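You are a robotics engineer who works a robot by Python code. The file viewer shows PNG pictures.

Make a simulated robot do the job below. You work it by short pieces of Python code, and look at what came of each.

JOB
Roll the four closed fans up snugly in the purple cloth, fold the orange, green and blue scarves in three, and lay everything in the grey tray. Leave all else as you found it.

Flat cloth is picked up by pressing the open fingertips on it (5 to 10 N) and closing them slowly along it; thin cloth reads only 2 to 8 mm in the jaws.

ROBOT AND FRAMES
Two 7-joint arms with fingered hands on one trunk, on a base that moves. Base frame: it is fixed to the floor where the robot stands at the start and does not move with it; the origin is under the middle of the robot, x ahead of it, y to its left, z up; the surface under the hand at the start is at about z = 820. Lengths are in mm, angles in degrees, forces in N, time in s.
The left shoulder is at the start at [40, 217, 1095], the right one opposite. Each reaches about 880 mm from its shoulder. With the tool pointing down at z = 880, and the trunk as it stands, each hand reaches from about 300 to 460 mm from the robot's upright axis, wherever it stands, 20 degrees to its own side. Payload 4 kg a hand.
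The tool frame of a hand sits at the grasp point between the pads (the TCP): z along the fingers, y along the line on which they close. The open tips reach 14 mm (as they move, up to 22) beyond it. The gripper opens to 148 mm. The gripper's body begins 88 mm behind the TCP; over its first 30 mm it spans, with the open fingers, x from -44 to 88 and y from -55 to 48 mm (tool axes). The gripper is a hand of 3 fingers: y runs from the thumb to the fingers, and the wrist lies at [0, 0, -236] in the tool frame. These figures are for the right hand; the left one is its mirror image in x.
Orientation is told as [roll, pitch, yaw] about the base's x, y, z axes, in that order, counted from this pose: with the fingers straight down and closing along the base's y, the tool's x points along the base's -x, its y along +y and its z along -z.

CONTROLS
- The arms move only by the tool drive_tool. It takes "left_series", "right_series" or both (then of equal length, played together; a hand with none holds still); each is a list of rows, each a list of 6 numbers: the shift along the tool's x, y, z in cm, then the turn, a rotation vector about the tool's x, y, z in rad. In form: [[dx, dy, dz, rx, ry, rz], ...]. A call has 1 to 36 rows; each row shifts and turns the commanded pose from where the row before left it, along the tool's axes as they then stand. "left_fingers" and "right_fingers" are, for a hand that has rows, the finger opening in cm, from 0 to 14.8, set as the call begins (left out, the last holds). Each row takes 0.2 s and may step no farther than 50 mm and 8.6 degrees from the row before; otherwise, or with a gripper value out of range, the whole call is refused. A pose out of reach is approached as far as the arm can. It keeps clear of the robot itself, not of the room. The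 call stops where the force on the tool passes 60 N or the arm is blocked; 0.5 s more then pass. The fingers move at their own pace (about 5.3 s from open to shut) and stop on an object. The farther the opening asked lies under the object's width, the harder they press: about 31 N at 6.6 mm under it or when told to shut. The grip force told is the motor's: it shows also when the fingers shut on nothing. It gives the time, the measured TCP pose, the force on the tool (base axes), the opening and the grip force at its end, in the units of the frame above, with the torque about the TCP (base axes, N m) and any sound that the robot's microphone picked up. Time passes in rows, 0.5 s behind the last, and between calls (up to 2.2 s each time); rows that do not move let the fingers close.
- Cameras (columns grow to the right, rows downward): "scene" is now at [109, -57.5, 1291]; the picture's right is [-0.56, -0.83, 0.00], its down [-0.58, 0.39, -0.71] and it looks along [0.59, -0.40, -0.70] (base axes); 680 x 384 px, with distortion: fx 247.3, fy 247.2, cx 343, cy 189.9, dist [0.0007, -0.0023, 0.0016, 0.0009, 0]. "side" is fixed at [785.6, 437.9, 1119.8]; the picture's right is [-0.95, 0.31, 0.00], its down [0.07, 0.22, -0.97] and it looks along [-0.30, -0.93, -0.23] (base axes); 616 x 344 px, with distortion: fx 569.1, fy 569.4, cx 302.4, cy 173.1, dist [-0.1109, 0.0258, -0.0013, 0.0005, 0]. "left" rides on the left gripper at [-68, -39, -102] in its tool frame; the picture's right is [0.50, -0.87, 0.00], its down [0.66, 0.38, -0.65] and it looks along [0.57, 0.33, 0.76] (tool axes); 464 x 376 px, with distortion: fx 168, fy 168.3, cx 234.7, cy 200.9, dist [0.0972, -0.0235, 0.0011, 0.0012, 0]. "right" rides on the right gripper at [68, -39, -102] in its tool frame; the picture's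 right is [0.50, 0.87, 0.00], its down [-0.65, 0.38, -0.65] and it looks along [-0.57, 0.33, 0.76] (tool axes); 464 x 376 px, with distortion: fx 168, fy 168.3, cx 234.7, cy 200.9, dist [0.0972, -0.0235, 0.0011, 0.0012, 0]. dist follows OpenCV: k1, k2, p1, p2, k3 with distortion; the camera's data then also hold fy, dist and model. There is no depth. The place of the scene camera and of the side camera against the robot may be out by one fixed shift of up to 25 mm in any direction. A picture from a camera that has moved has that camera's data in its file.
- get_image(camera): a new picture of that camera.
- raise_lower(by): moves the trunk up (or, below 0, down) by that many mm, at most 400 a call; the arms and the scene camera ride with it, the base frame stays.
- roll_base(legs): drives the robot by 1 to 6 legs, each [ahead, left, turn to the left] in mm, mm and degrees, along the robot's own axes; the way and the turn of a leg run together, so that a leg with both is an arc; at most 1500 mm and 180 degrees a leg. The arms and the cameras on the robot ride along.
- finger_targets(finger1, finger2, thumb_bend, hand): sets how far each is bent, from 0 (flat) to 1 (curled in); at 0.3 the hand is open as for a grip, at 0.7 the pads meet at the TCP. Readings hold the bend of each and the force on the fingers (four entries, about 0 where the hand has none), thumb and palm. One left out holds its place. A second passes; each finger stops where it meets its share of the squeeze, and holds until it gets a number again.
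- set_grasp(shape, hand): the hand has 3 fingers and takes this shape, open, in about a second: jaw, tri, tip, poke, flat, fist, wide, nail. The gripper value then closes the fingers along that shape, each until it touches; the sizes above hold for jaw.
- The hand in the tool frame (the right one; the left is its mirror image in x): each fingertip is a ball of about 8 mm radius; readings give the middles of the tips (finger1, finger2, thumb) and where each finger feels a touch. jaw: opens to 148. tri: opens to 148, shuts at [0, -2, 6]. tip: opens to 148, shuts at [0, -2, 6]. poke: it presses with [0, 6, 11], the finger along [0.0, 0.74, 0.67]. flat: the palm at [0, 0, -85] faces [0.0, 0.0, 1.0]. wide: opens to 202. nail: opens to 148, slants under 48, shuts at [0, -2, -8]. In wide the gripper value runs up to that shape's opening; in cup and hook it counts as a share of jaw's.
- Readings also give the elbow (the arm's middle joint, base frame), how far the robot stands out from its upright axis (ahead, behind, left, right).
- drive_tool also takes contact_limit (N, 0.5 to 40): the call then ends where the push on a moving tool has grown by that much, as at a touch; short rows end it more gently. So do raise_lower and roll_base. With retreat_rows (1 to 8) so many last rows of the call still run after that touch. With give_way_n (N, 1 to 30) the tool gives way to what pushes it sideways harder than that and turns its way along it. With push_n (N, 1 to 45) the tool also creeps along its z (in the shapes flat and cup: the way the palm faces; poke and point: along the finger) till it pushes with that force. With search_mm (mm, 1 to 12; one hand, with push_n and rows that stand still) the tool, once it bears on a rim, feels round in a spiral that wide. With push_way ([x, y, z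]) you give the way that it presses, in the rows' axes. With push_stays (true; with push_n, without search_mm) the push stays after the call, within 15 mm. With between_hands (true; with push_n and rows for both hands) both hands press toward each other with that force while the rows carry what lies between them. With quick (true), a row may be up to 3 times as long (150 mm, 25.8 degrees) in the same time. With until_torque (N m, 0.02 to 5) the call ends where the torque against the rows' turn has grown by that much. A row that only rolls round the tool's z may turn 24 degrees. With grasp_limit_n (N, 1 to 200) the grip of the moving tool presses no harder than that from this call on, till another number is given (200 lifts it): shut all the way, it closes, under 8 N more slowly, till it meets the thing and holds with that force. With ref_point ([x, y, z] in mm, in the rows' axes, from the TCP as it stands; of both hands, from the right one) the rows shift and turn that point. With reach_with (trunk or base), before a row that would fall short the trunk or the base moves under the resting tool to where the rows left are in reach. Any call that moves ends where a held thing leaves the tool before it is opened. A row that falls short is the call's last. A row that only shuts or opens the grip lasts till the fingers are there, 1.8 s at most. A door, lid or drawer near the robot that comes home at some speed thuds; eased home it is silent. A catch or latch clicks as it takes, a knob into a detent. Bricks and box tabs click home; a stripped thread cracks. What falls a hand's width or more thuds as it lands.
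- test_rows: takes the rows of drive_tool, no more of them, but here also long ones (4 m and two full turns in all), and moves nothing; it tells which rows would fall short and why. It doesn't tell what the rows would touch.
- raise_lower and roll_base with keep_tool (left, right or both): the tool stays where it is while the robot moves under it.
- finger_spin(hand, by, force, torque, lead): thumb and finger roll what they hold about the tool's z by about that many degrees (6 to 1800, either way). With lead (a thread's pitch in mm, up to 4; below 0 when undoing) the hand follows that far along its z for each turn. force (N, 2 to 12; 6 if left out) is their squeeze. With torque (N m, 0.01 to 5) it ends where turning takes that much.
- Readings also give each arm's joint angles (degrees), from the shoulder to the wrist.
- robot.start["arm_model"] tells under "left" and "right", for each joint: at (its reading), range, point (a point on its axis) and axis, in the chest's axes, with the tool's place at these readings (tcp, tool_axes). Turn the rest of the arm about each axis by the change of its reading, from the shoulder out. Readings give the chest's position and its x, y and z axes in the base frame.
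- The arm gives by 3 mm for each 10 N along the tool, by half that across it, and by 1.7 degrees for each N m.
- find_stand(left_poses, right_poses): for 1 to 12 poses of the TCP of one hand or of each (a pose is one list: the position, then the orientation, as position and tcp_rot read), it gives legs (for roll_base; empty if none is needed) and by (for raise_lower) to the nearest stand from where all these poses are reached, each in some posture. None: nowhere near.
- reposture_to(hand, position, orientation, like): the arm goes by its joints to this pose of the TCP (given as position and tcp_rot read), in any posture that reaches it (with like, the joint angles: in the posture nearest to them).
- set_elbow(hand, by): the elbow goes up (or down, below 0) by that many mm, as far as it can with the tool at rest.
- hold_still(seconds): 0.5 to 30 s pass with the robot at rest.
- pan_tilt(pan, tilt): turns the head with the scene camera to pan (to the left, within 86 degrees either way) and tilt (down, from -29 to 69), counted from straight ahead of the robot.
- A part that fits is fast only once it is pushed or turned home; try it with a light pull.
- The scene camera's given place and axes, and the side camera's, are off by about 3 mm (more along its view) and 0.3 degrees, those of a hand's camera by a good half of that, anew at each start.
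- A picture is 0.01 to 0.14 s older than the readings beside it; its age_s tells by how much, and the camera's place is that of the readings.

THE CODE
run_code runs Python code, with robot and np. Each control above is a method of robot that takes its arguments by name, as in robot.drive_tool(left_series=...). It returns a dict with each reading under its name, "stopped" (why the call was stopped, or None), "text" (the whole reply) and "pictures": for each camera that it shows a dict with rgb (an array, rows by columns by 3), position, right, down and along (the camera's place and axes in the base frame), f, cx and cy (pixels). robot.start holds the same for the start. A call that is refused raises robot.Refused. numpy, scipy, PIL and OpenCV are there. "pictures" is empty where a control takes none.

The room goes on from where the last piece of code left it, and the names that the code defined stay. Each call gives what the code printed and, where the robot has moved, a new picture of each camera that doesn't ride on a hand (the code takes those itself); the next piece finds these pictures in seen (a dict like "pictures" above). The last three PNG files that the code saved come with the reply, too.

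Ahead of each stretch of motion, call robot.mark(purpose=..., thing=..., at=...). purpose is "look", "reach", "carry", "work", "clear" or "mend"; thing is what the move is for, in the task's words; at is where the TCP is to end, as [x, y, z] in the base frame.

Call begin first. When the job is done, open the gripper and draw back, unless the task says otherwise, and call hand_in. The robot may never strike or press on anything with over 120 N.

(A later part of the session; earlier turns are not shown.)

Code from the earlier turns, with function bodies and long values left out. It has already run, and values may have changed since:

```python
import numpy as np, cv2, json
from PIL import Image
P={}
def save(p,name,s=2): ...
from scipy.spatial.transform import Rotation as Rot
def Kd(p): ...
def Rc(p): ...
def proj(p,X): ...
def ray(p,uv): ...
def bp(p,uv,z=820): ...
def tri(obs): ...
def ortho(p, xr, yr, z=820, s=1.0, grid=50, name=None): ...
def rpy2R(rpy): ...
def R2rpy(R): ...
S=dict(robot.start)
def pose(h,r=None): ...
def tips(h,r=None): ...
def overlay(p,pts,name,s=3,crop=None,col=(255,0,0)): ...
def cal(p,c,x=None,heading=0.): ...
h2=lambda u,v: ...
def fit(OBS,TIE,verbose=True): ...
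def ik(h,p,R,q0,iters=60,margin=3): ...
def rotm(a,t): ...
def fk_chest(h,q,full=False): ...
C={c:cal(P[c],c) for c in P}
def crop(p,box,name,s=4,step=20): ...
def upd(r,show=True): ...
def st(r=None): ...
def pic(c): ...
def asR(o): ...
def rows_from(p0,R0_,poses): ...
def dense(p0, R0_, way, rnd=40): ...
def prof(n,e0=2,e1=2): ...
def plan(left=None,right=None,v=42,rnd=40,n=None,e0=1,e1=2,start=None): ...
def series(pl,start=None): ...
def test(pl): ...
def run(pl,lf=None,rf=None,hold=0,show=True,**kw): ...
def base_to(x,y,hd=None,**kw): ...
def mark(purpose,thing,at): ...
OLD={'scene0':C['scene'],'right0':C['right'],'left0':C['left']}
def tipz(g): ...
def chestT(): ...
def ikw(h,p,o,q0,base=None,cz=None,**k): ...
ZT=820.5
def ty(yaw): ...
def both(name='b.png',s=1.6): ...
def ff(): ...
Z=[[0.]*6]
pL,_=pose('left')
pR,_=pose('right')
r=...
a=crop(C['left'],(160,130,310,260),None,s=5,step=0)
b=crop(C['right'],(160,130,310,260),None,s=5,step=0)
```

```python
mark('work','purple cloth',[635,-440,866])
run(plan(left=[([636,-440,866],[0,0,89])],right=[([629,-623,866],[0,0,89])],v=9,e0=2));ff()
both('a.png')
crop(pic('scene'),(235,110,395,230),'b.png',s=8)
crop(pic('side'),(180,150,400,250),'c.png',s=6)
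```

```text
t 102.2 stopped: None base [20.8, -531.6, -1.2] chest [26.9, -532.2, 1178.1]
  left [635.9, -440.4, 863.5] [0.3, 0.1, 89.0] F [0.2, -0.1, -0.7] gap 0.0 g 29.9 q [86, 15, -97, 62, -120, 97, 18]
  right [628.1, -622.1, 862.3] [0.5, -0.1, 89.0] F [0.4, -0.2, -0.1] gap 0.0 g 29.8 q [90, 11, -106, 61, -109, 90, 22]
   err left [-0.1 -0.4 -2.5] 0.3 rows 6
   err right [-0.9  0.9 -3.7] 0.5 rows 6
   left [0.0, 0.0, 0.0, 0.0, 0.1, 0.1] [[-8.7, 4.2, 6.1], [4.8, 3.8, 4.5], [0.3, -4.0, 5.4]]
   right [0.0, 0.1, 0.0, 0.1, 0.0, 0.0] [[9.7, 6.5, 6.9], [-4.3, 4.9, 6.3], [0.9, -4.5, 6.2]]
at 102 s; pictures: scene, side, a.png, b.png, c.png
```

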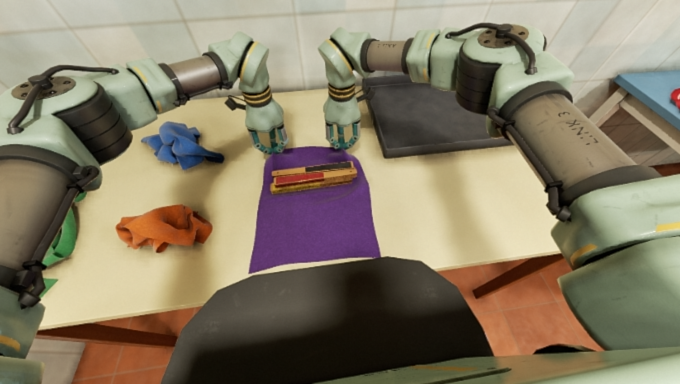

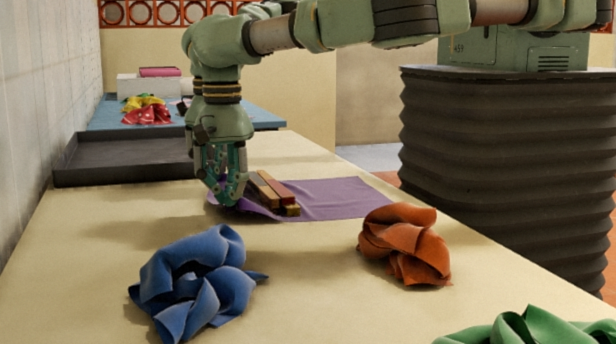

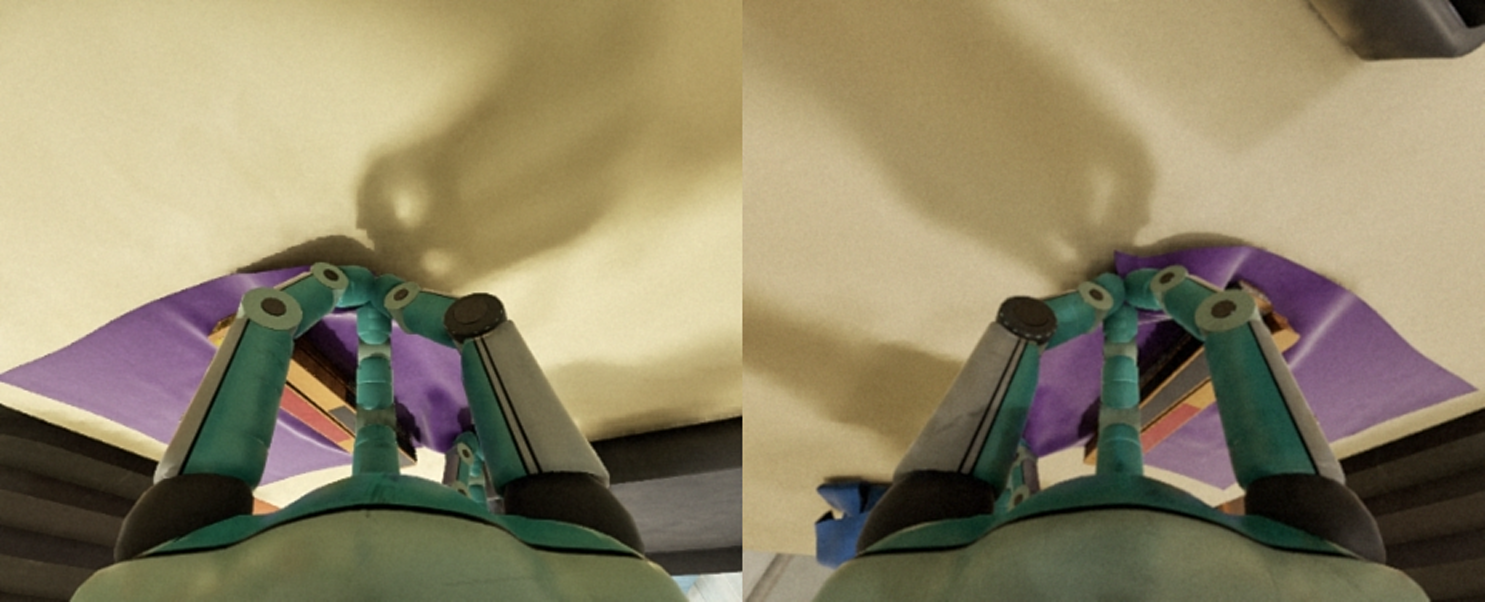

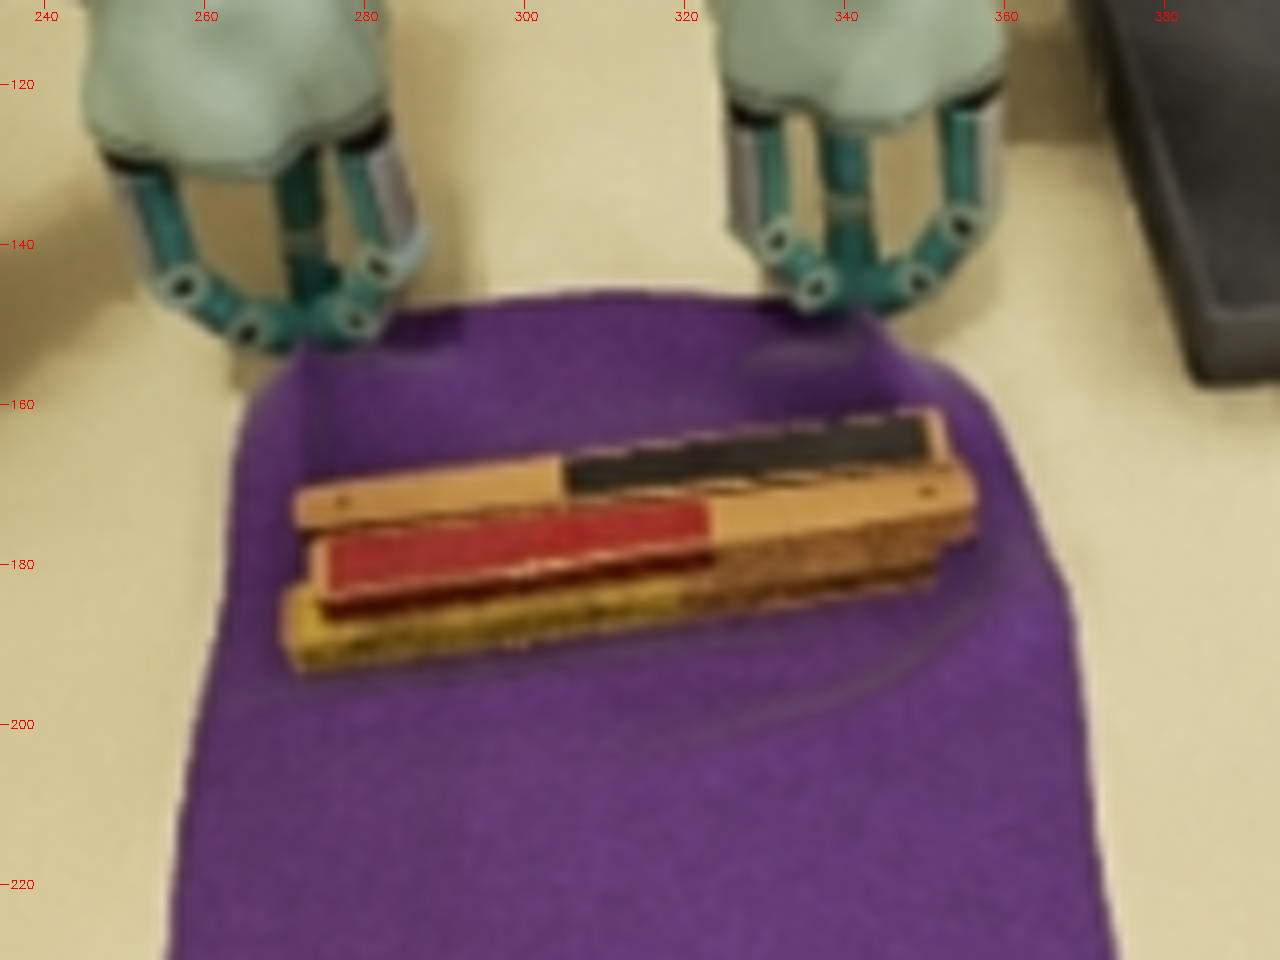

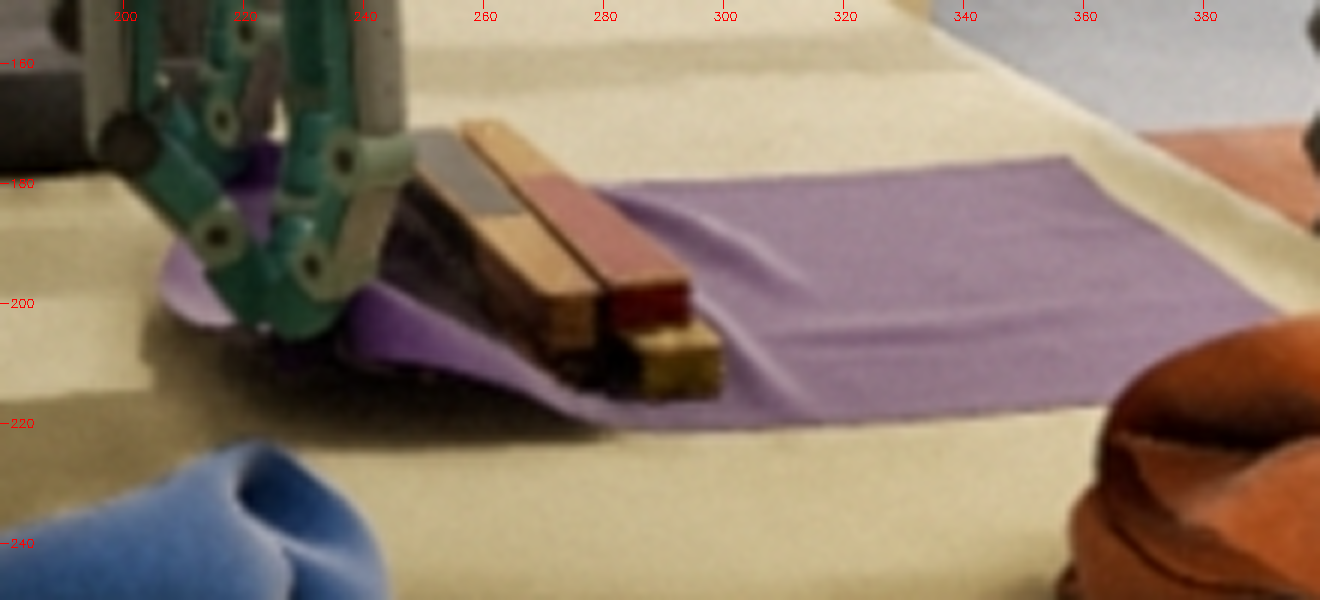

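```python
def ori(yaw,tilt=0,az=0):
    # tool tip leans by tilt toward azimuth az (0 = +x)
    ax=np.array([np.sin(np.radians(az)),-np.cos(np.radians(az)),0])
    return Rot.from_rotvec(ax*np.radians(tilt)).as_matrix()@rpy2R([0,0,yaw])
def hp(P_,R,d=11): return (np.array(P_,float)-d*R[:,2],R)
def flap(L,y0,y1):
    w=[]
    for a,t,f in[(45,8,.3),(68,16,.6),(90,24,.8)]:
        w.append(hp([564+L*np.cos(np.radians(a)),y0+(y1-y0)*f,823+L*np.sin(np.radians(a))],ori(89,t)))
    r=L-31
    for a,t in[(118,33),(145,41),(168,45)]:
        w.append(hp([565+r*np.cos(np.radians(a)),y1,855+r*np.sin(np.radians(a))],ori(89,t)))
    return w
pl=plan(left=flap(81,-440,-431),right=flap(75,-622,-631),v=16,rnd=15)
print(test(pl))
mark('work','purple cloth',pl['left'][-1][0])
run(pl);ff()
both('a.png')
crop(pic('scene'),(215,90,415,240),'b.png',s=7)
crop(pic('side'),(180,140,400,250),'c.png',s=6)
```

```text
left hand would fall short: row 15, 16, 17 (row 15: joint 5 at its end (1 is at the shoulder); short by 9.0 mm and 3.0 degrees; another posture of the arm reaches the last pose; with reach_with the robot looks for a place from which the rows are in reach)
right hand would fall short: row 15, 16, 17 (row 15: joint 5 at its end (1 is at the shoulder); short by 7.0 mm and 2.0 degrees; another posture of the arm reaches the last pose; with reach_with the robot looks for a place from which the rows are in reach)
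left fingertips at the last pose, as now bent (base frame): [[510.0, -422.0, 866.0], [509.0, -436.0, 867.0], [516.0, -431.0, 872.0]]
right fingertips at the last pose, as now bent (base frame): [[515.0, -640.0, 862.0], [516.0, -626.0, 864.0], [522.0, -631.0, 869.0]]
t 105.9 stopped: None base [20.8, -531.6, -1.2] chest [25.9, -532.0, 1177.9]
  left [521.2, -432.4, 895.5] [-38.7, -0.3, 89.3] F [0.6, -3.8, -0.7] gap 0.0 g 29.3 q [111, 15, -139, 129, -164, 78, 112]
  right [524.8, -630.0, 890.9] [-39.4, -0.7, 89.4] F [0.8, 5.0, 0.5] gap 0.0 g 29.7 q [110, 13, -139, 127, -164, 77, 114]
   err left [12.9 -1.4 22.3] 6.3 rows 17
   err right [10.6  1.  19. ] 5.6 rows 17
   left [0.0, 0.0, 0.0, 0.1, 0.0, 0.0] [[-9.4, 3.1, 5.3], [2.6, 6.4, 5.1], [-1.0, -3.5, 4.9]]
   right [0.0, 0.1, 0.0, 0.1, 0.1, 0.0] [[8.7, 6.1, 6.8], [-4.3, 4.9, 6.3], [0.3, -3.8, 6.3]]
at 106 s; pictures: scene, side, a.png, b.png, c.png
```

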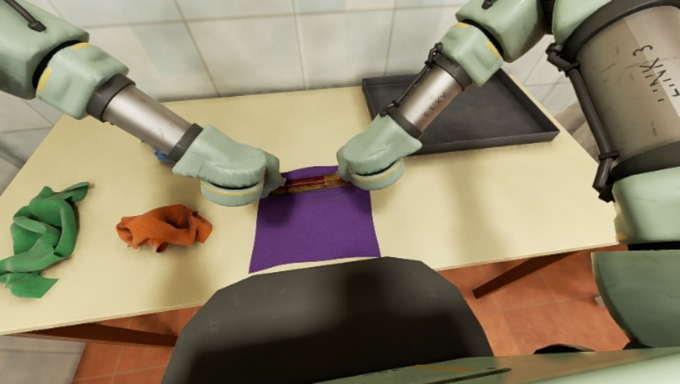

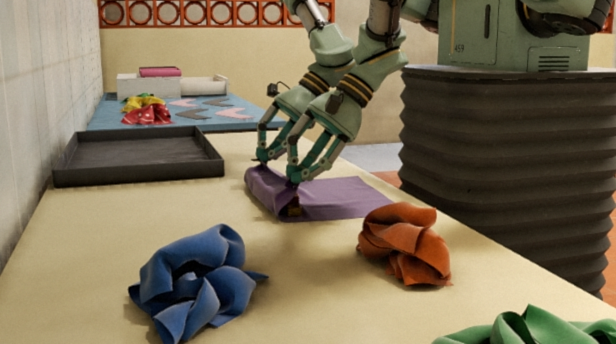

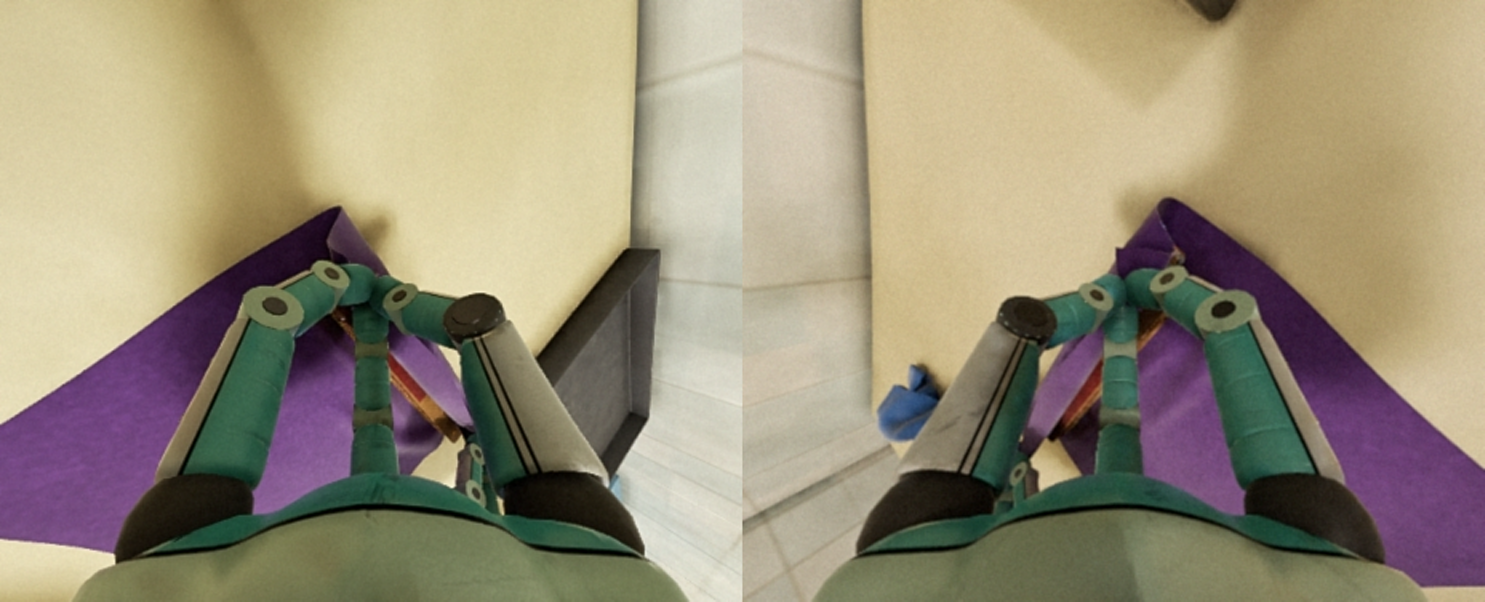

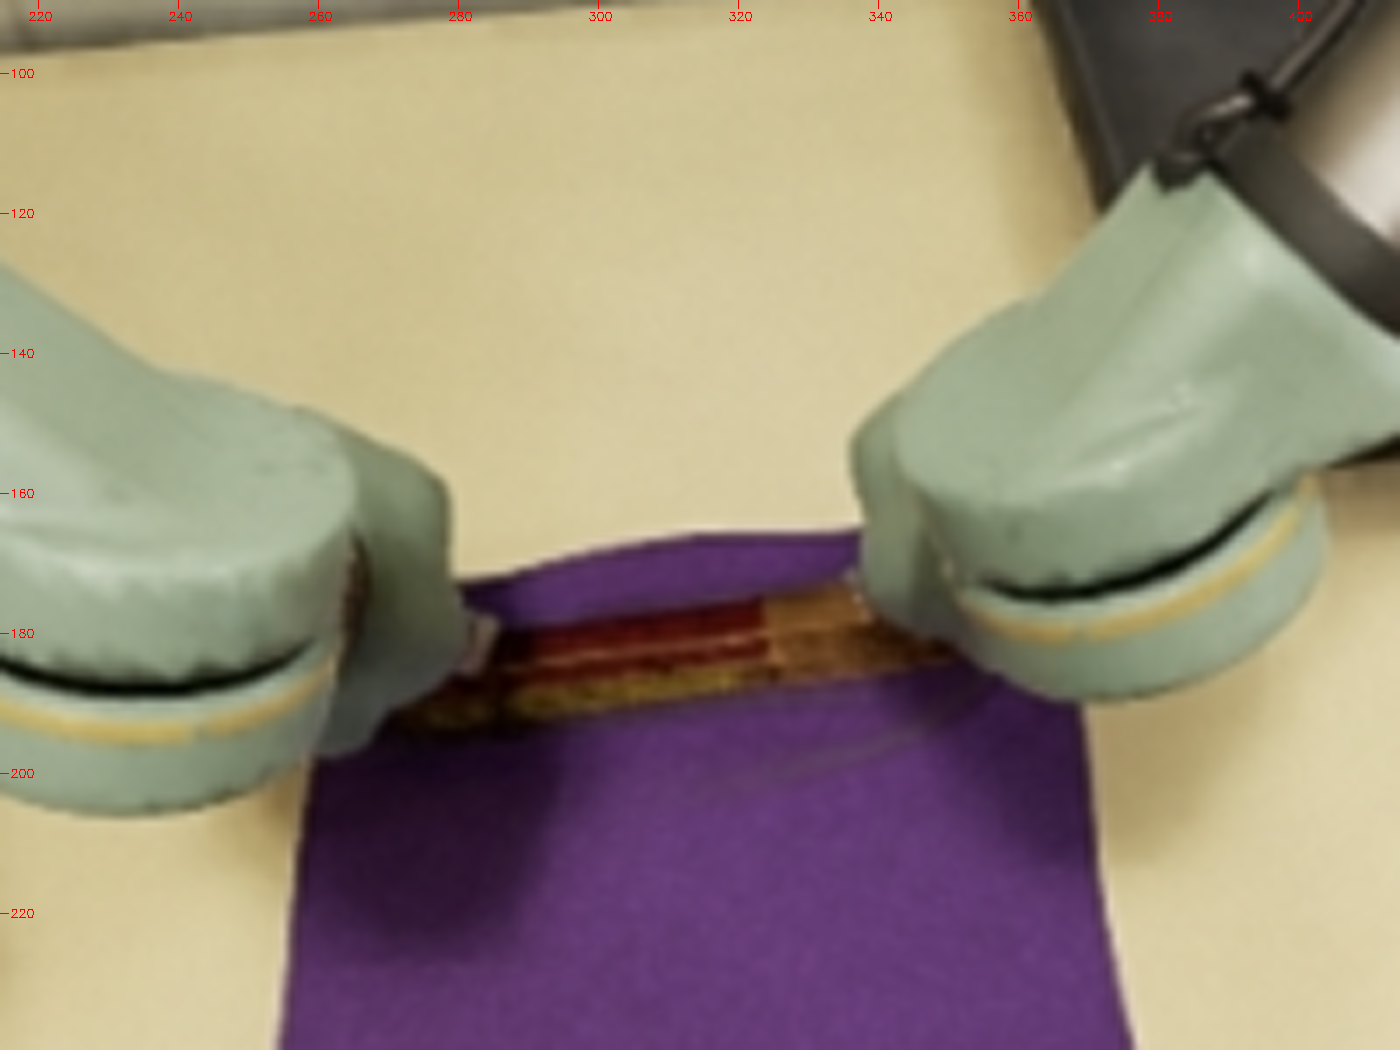

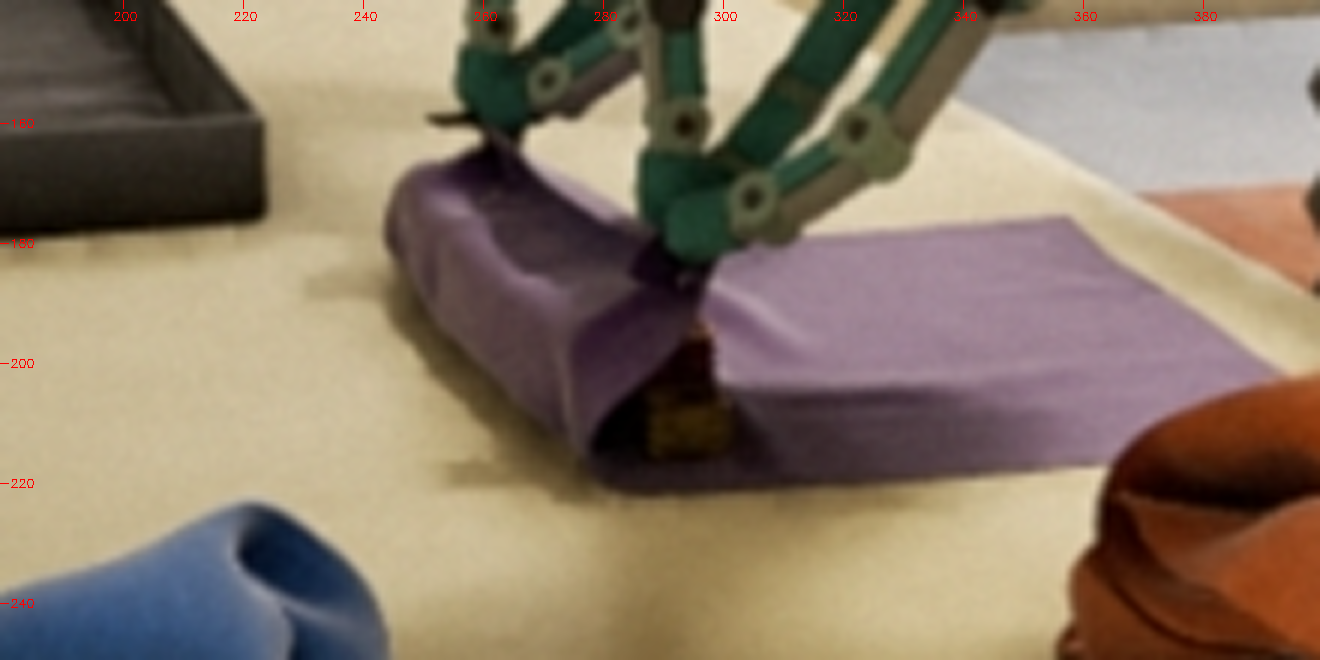

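```python
def ok(pl,verbose=True):
    t=test(pl); good=t.startswith('every row')
    if verbose and not good: print(t)
    return good
for tl in(30,25,20):
    pl=plan(left=[hp([520,-435,872],ori(89,tl+3),14),hp([513,-435,857],ori(89,tl),14)],right=[hp([524,-627,870],ori(89,tl+3),14),hp([517,-627,857],ori(89,tl),14)],v=14,rnd=15)
    if ok(pl):
        mark('work','purple cloth',pl['left'][-1][0]);run(pl);break
both('a.png')
crop(pic('scene'),(215,90,415,240),'b.png',s=7)
crop(pic('side'),(180,140,400,250),'c.png',s=6)
```

```text
t 107.6 stopped: None base [20.8, -531.6, -1.2] chest [24.5, -532.1, 1177.2]
  left [505.0, -433.9, 869.8] [-30.2, -0.7, 89.3] F [-0.3, -2.7, 1.2] gap 0.0 g 30.1 q [107, 18, -135, 126, -154, 74, 104]
  right [508.5, -627.3, 872.0] [-30.2, -0.5, 89.1] F [-1.0, 3.5, 7.2] gap 0.0 g 30.6 q [107, 16, -134, 123, -151, 72, 104]
   err left [-1.   1.1  0.7] 0.3 rows 5
   err right [-1.5 -0.3  2.9] 0.2 rows 5
at 108 s; pictures: scene, side, a.png, b.png, c.png
```

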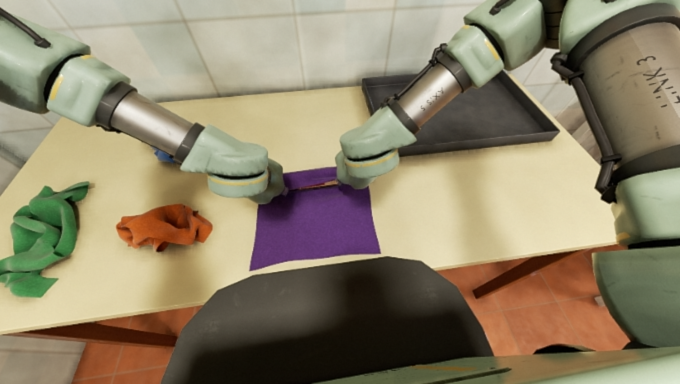

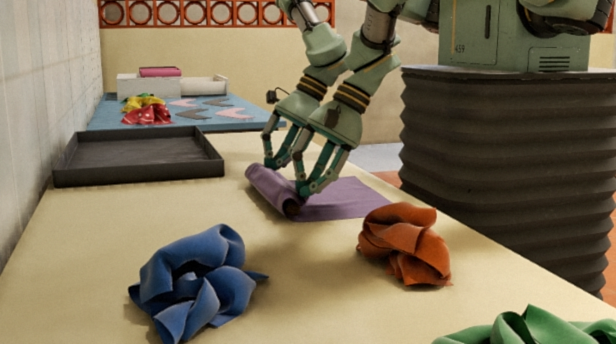

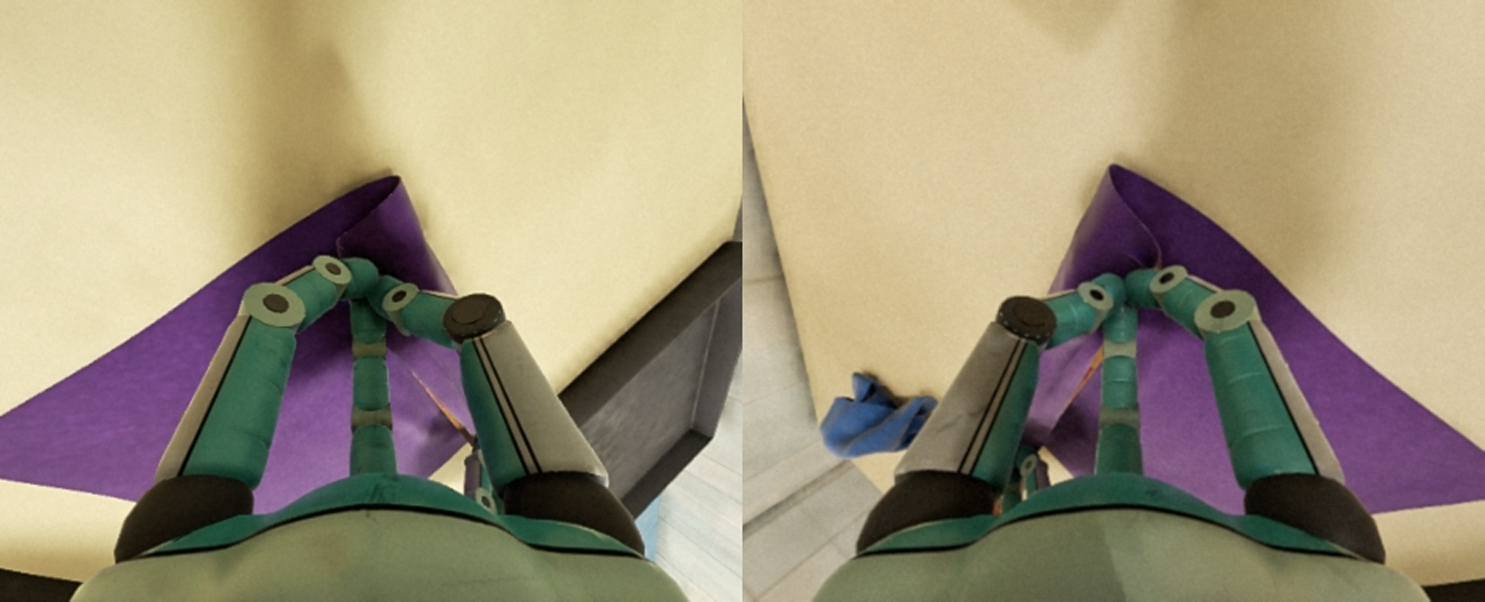

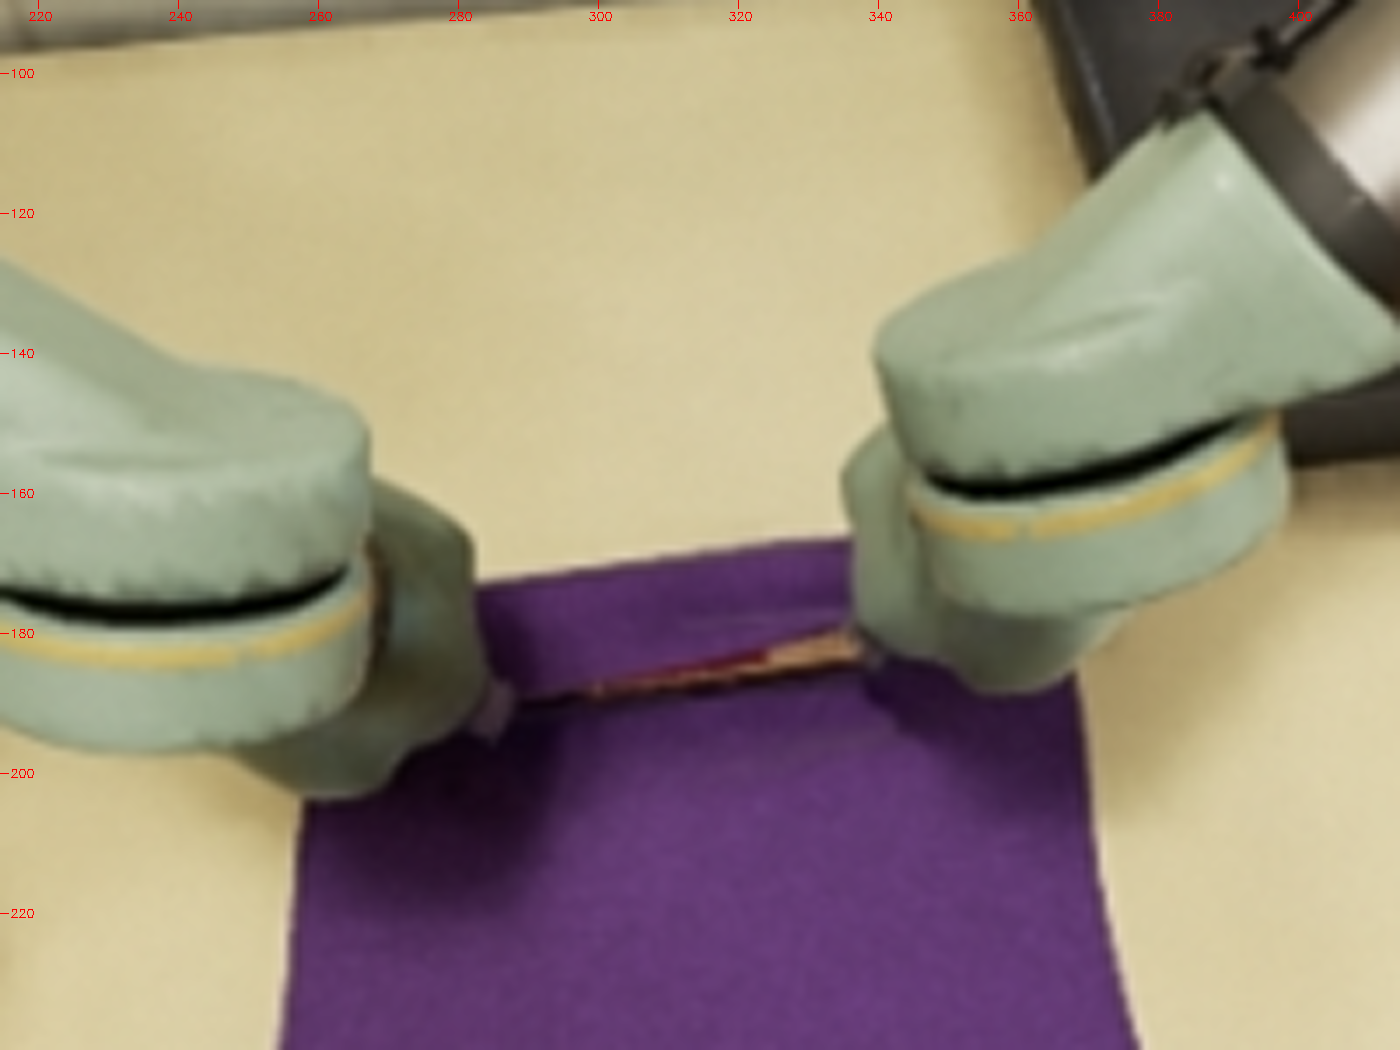

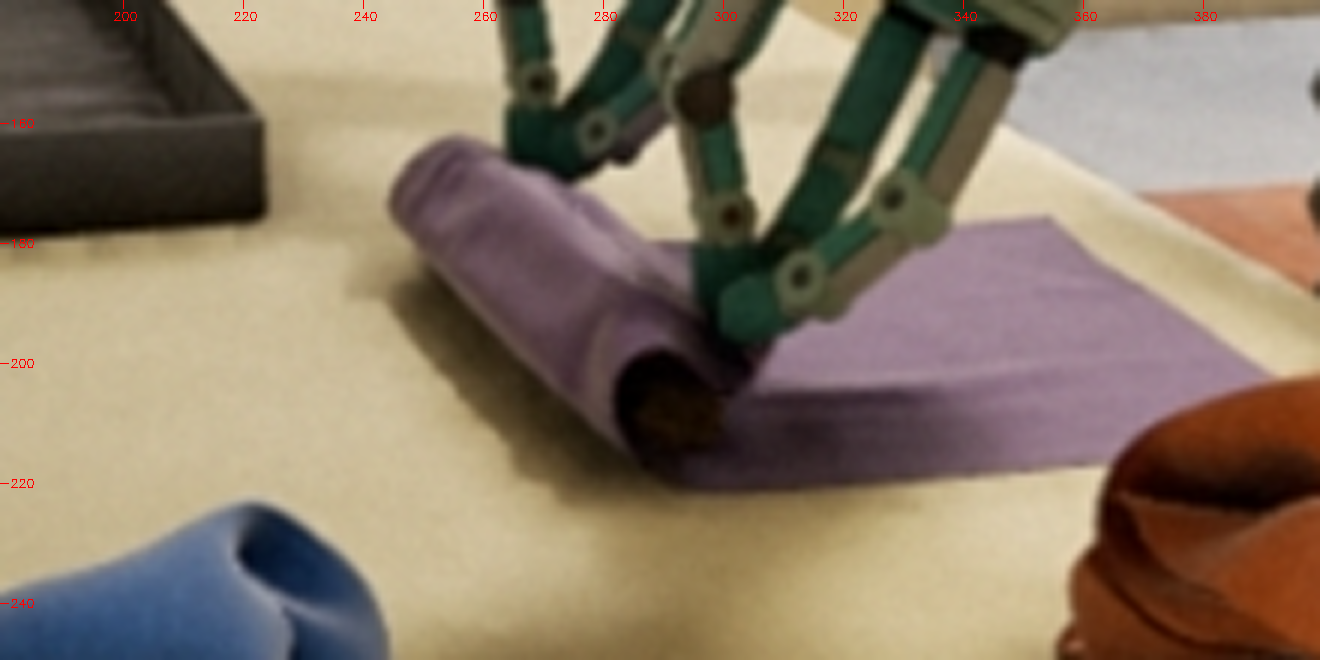

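```python
def avg(c,n=4):
    ims=[pic(c)['rgb'].astype(float) for _ in range(n)]
    q=dict(C[c]);q['rgb']=np.mean(ims,0).round().astype(np.uint8);C[c]=q;return q
def gam(p,g=0.55):
    q=dict(p);q['rgb']=(255*(p['rgb']/255.)**g).astype(np.uint8);return q
crop(gam(avg('side')),(235,150,335,230),'a.png',s=12,step=10)
a=crop(gam(avg('left')),(180,90,330,310),None,s=4,step=0);b=crop(gam(avg('right')),(140,90,290,310),None,s=4,step=0)
Image.fromarray(np.hstack([a,b])).save('b.png')
print(tips('left'),tips('right'))
```

```text
[[ 507.70728022 -421.55512595  863.57065666]
 [ 502.2214768  -436.28288794  862.96321319]
 [ 510.50193525 -432.93699045  867.33802495]] [[ 507.00668673 -636.09872072  862.91911187]
 [ 507.50283372 -622.91493542  864.12809629]
 [ 515.74501454 -626.87984745  868.11757343]]
at 108 s; pictures: a.png, b.png
```

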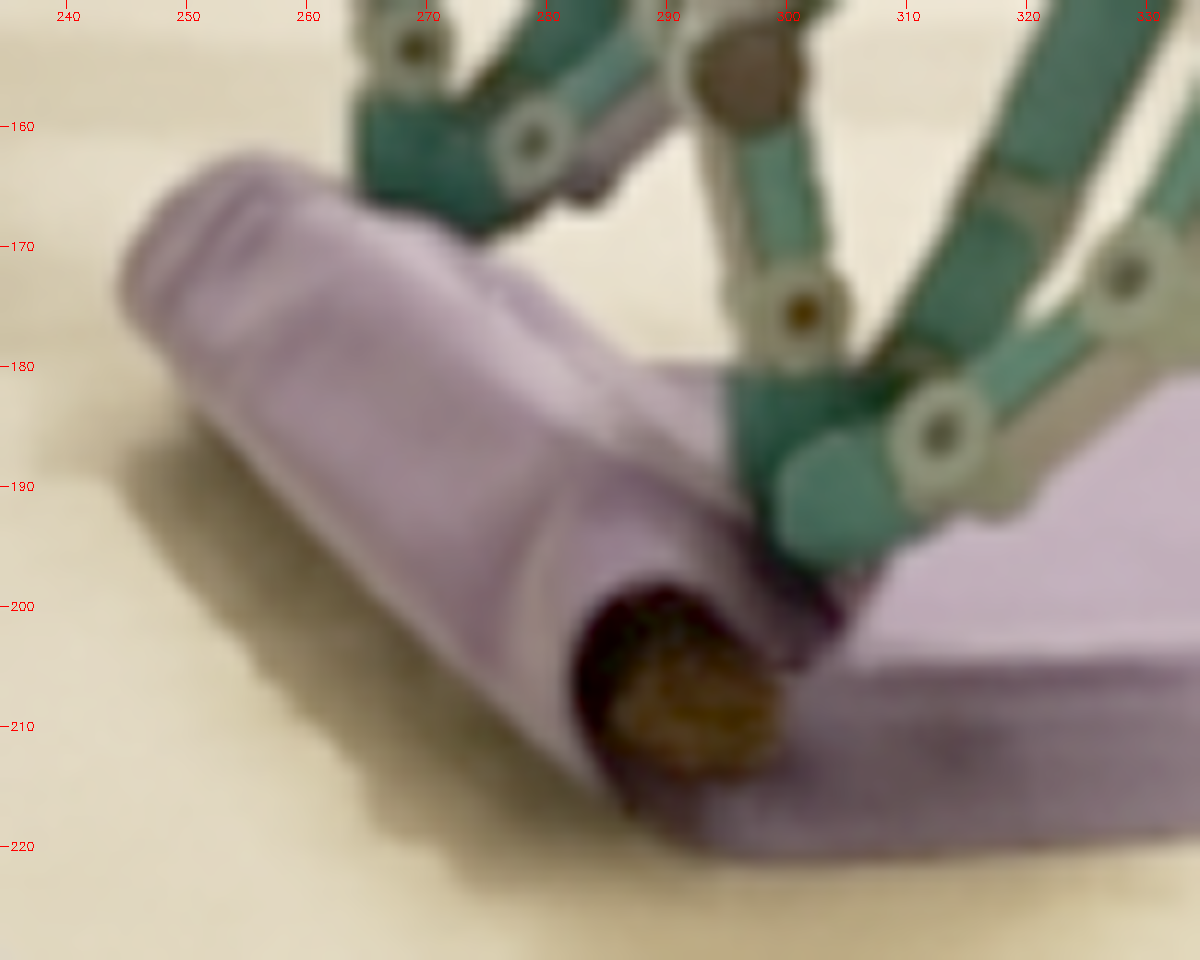

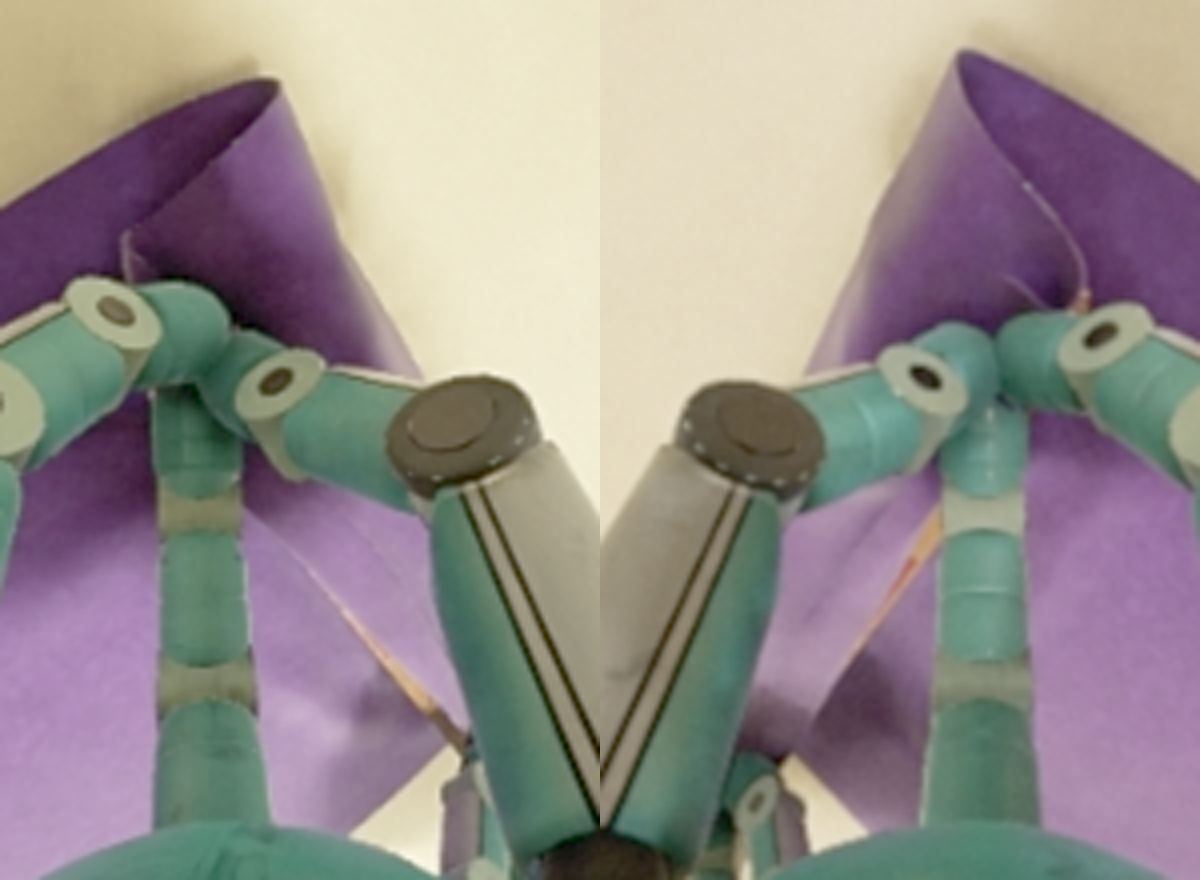

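```python
mark('work','purple cloth',[515,-435,872])
pL,RL=pose('left');pR,RR=pose('right')
run(plan(left=[(pL+[10,-2,2.5],None)],right=[(pR+[11,2,1],None)],n=4));
crop(gam(pic('side')),(235,150,335,230),'a.png',s=10,step=10)
mark('clear','purple cloth',[490,-430,900])
pL,RL=pose('left');pR,RR=pose('right')
run(plan(left=[(pL+[0,0,2],None)],right=[(pR+[0,0,2],None)],n=3),lf=18,rf=18,hold=1,show=False)
run(plan(left=[(pL+[-30,3,35],ori(89,22))],right=[(pR+[-30,-3,35],ori(89,22))],v=20),lf=40,rf=40)
crop(gam(pic('side')),(235,150,335,230),'b.png',s=10,step=10)
both('c.png')
```

```text
t 110.4 stopped: None base [20.8, -531.6, -1.2] chest [24.9, -532.1, 1177.2]
  left [516.8, -435.5, 872.2] [-30.2, -0.8, 89.3] F [-0.3, -1.1, 0.0] gap 0.0 g 29.6 q [107, 18, -134, 124, -152, 72, 102]
  right [520.8, -625.8, 872.4] [-30.2, -0.5, 89.0] F [-0.4, 2.4, 6.6] gap 0.0 g 29.8 q [107, 16, -134, 121, -150, 70, 102]
   err left [ 1.8  0.4 -0.1] 0.1 rows 4
   err right [ 1.3 -0.5 -0.6] 0.1 rows 4
t 116.1 stopped: None base [20.8, -531.6, -1.2] chest [25.7, -532.2, 1177.1]
  left [486.8, -433.2, 907.2] [-22.0, -0.2, 88.8] F [0.5, 0.0, -0.6] gap 40.1 g 0.0 q [113, 22, -130, 126, -135, 69, 93]
  right [492.0, -628.4, 906.8] [-22.1, 0.1, 88.9] F [0.8, 1.3, -0.2] gap 40.9 g 0.1 q [113, 18, -130, 123, -132, 68, 93]
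   err left [ 0.  -0.7  0. ] 0.3 rows 3
   err right [ 1.2  0.4 -0.6] 0.5 rows 3
at 116 s; pictures: scene, side, a.png, b.png, c.png
```

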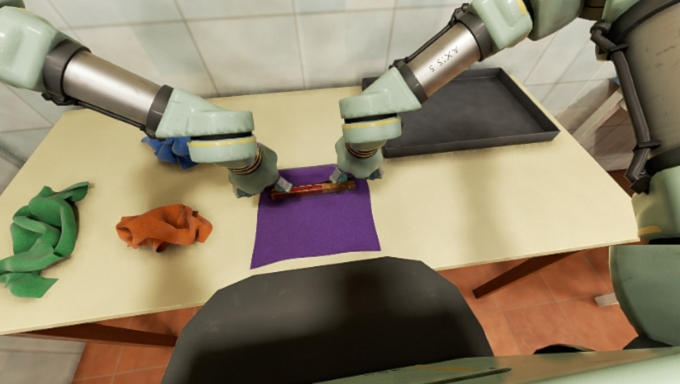

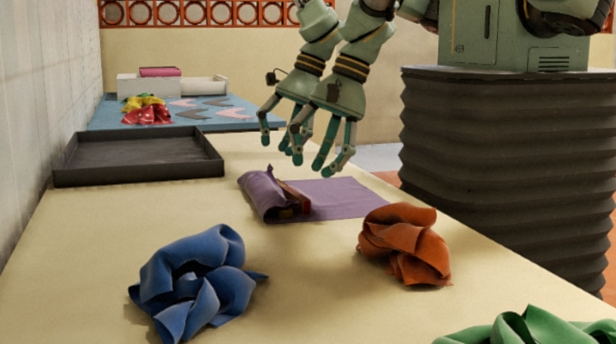

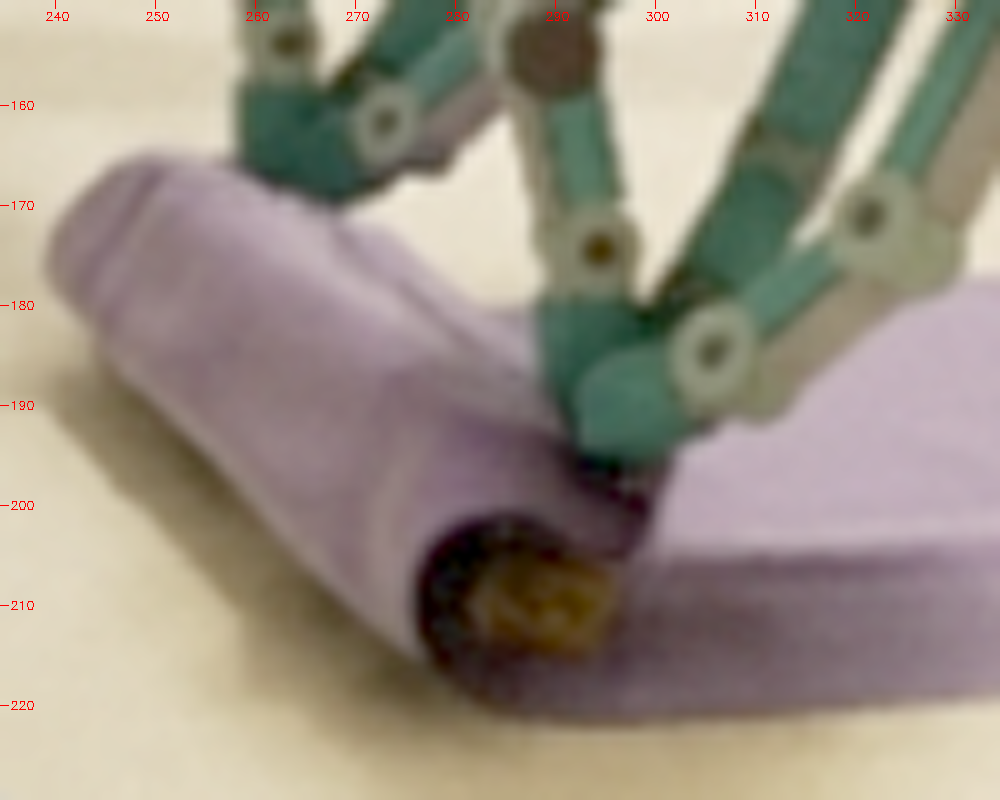

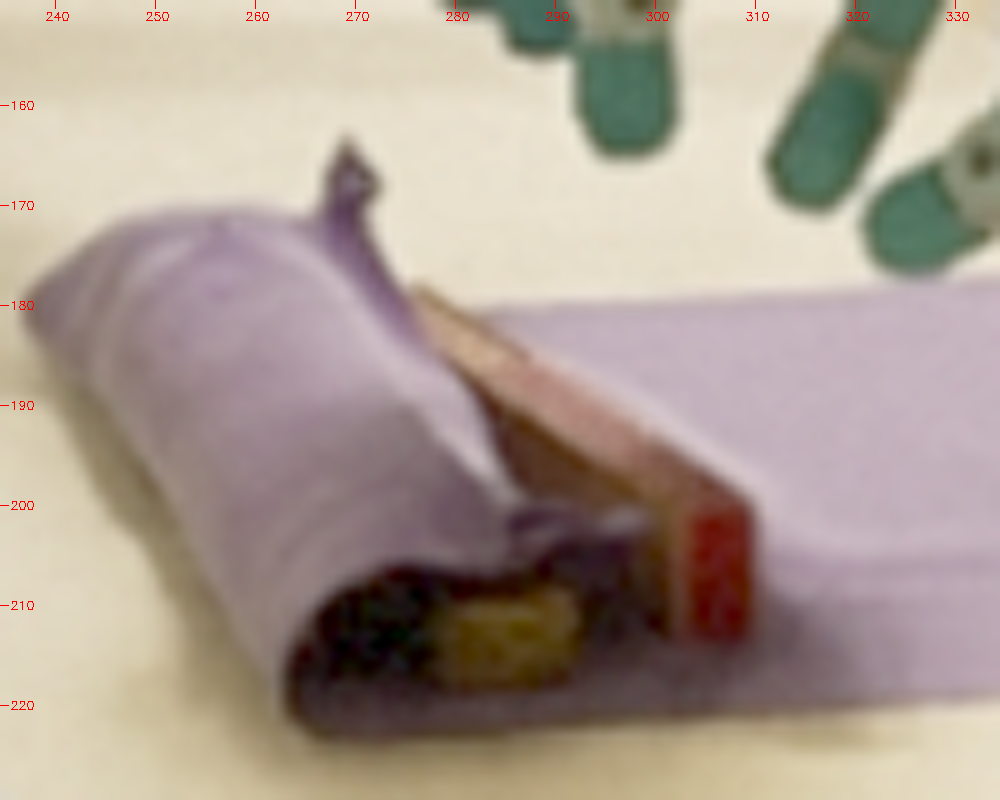

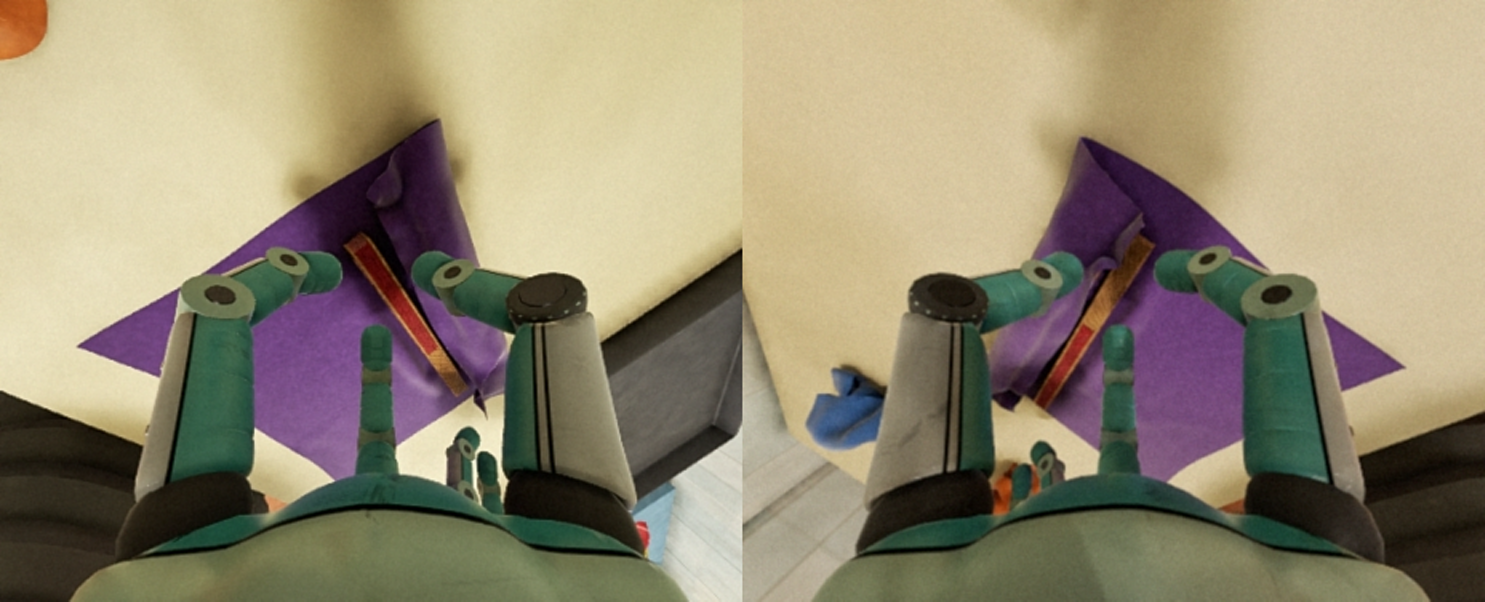

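```python
pic('scene')
print(bp(C['scene'],[(250.5,268),(381,250)],ZT+2))
LP=np.array([320,-405.]);RP=np.array([314,-632.])
pl=plan(left=[([400,-415,915],ori(120,8)),([*LP,866],ori(149))],right=[([400,-630,915],ori(58,8)),([*RP,866],ori(29))],v=40)
if ok(pl):
    mark('reach','purple cloth',[*LP,866]);run(pl,lf=28,rf=28)
both('b.png');pic('scene')
a=ortho(C['left'],(260,620),(-530,-330),z=ZT+2,s=2.8,grid=20);b=ortho(C['right'],(260,620),(-730,-530),z=ZT+2,s=2.8,grid=20)
Image.fromarray(np.hstack([a,b])).save('a.png')
crop(gam(avg('scene'),0.7),(225,140,405,280),'c.png',s=7)
print(tips('left'),tips('right'))
```

```text
[[ 332.18140431 -379.27293355  822.5       ]
 [ 325.98391666 -660.04825993  822.5       ]]
t 118.8 stopped: None base [20.8, -531.6, -1.2] chest [25.2, -532.1, 1177.0]
  left [320.2, -404.9, 866.0] [-0.3, 0.1, 149.1] F [0.7, 0.1, -0.2] gap 26.3 g 0.1 q [99, 30, -120, 143, -130, 82, 150]
  right [314.0, -632.7, 865.7] [0.0, 0.0, 29.1] F [0.7, 0.2, -0.2] gap 27.7 g 0.1 q [98, 23, -118, 140, -128, 81, 155]
   err left [0.2 0.1 0. ] 0.3 rows 10
   err right [ 0.  -0.7 -0.3] 0.1 rows 10
[[ 299.4538682  -403.75387591  860.31718248]
 [ 330.10513078 -422.44667683  860.17827203]
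 [ 331.33628057 -386.11960779  859.61406831]] [[ 292.01978475 -632.68827652  859.2       ]
 [ 324.66919633 -613.82916934  859.8       ]
 [ 324.4372467  -652.06888952  860.1       ]]
at 119 s; pictures: scene, side, b.png, a.png, c.png
```

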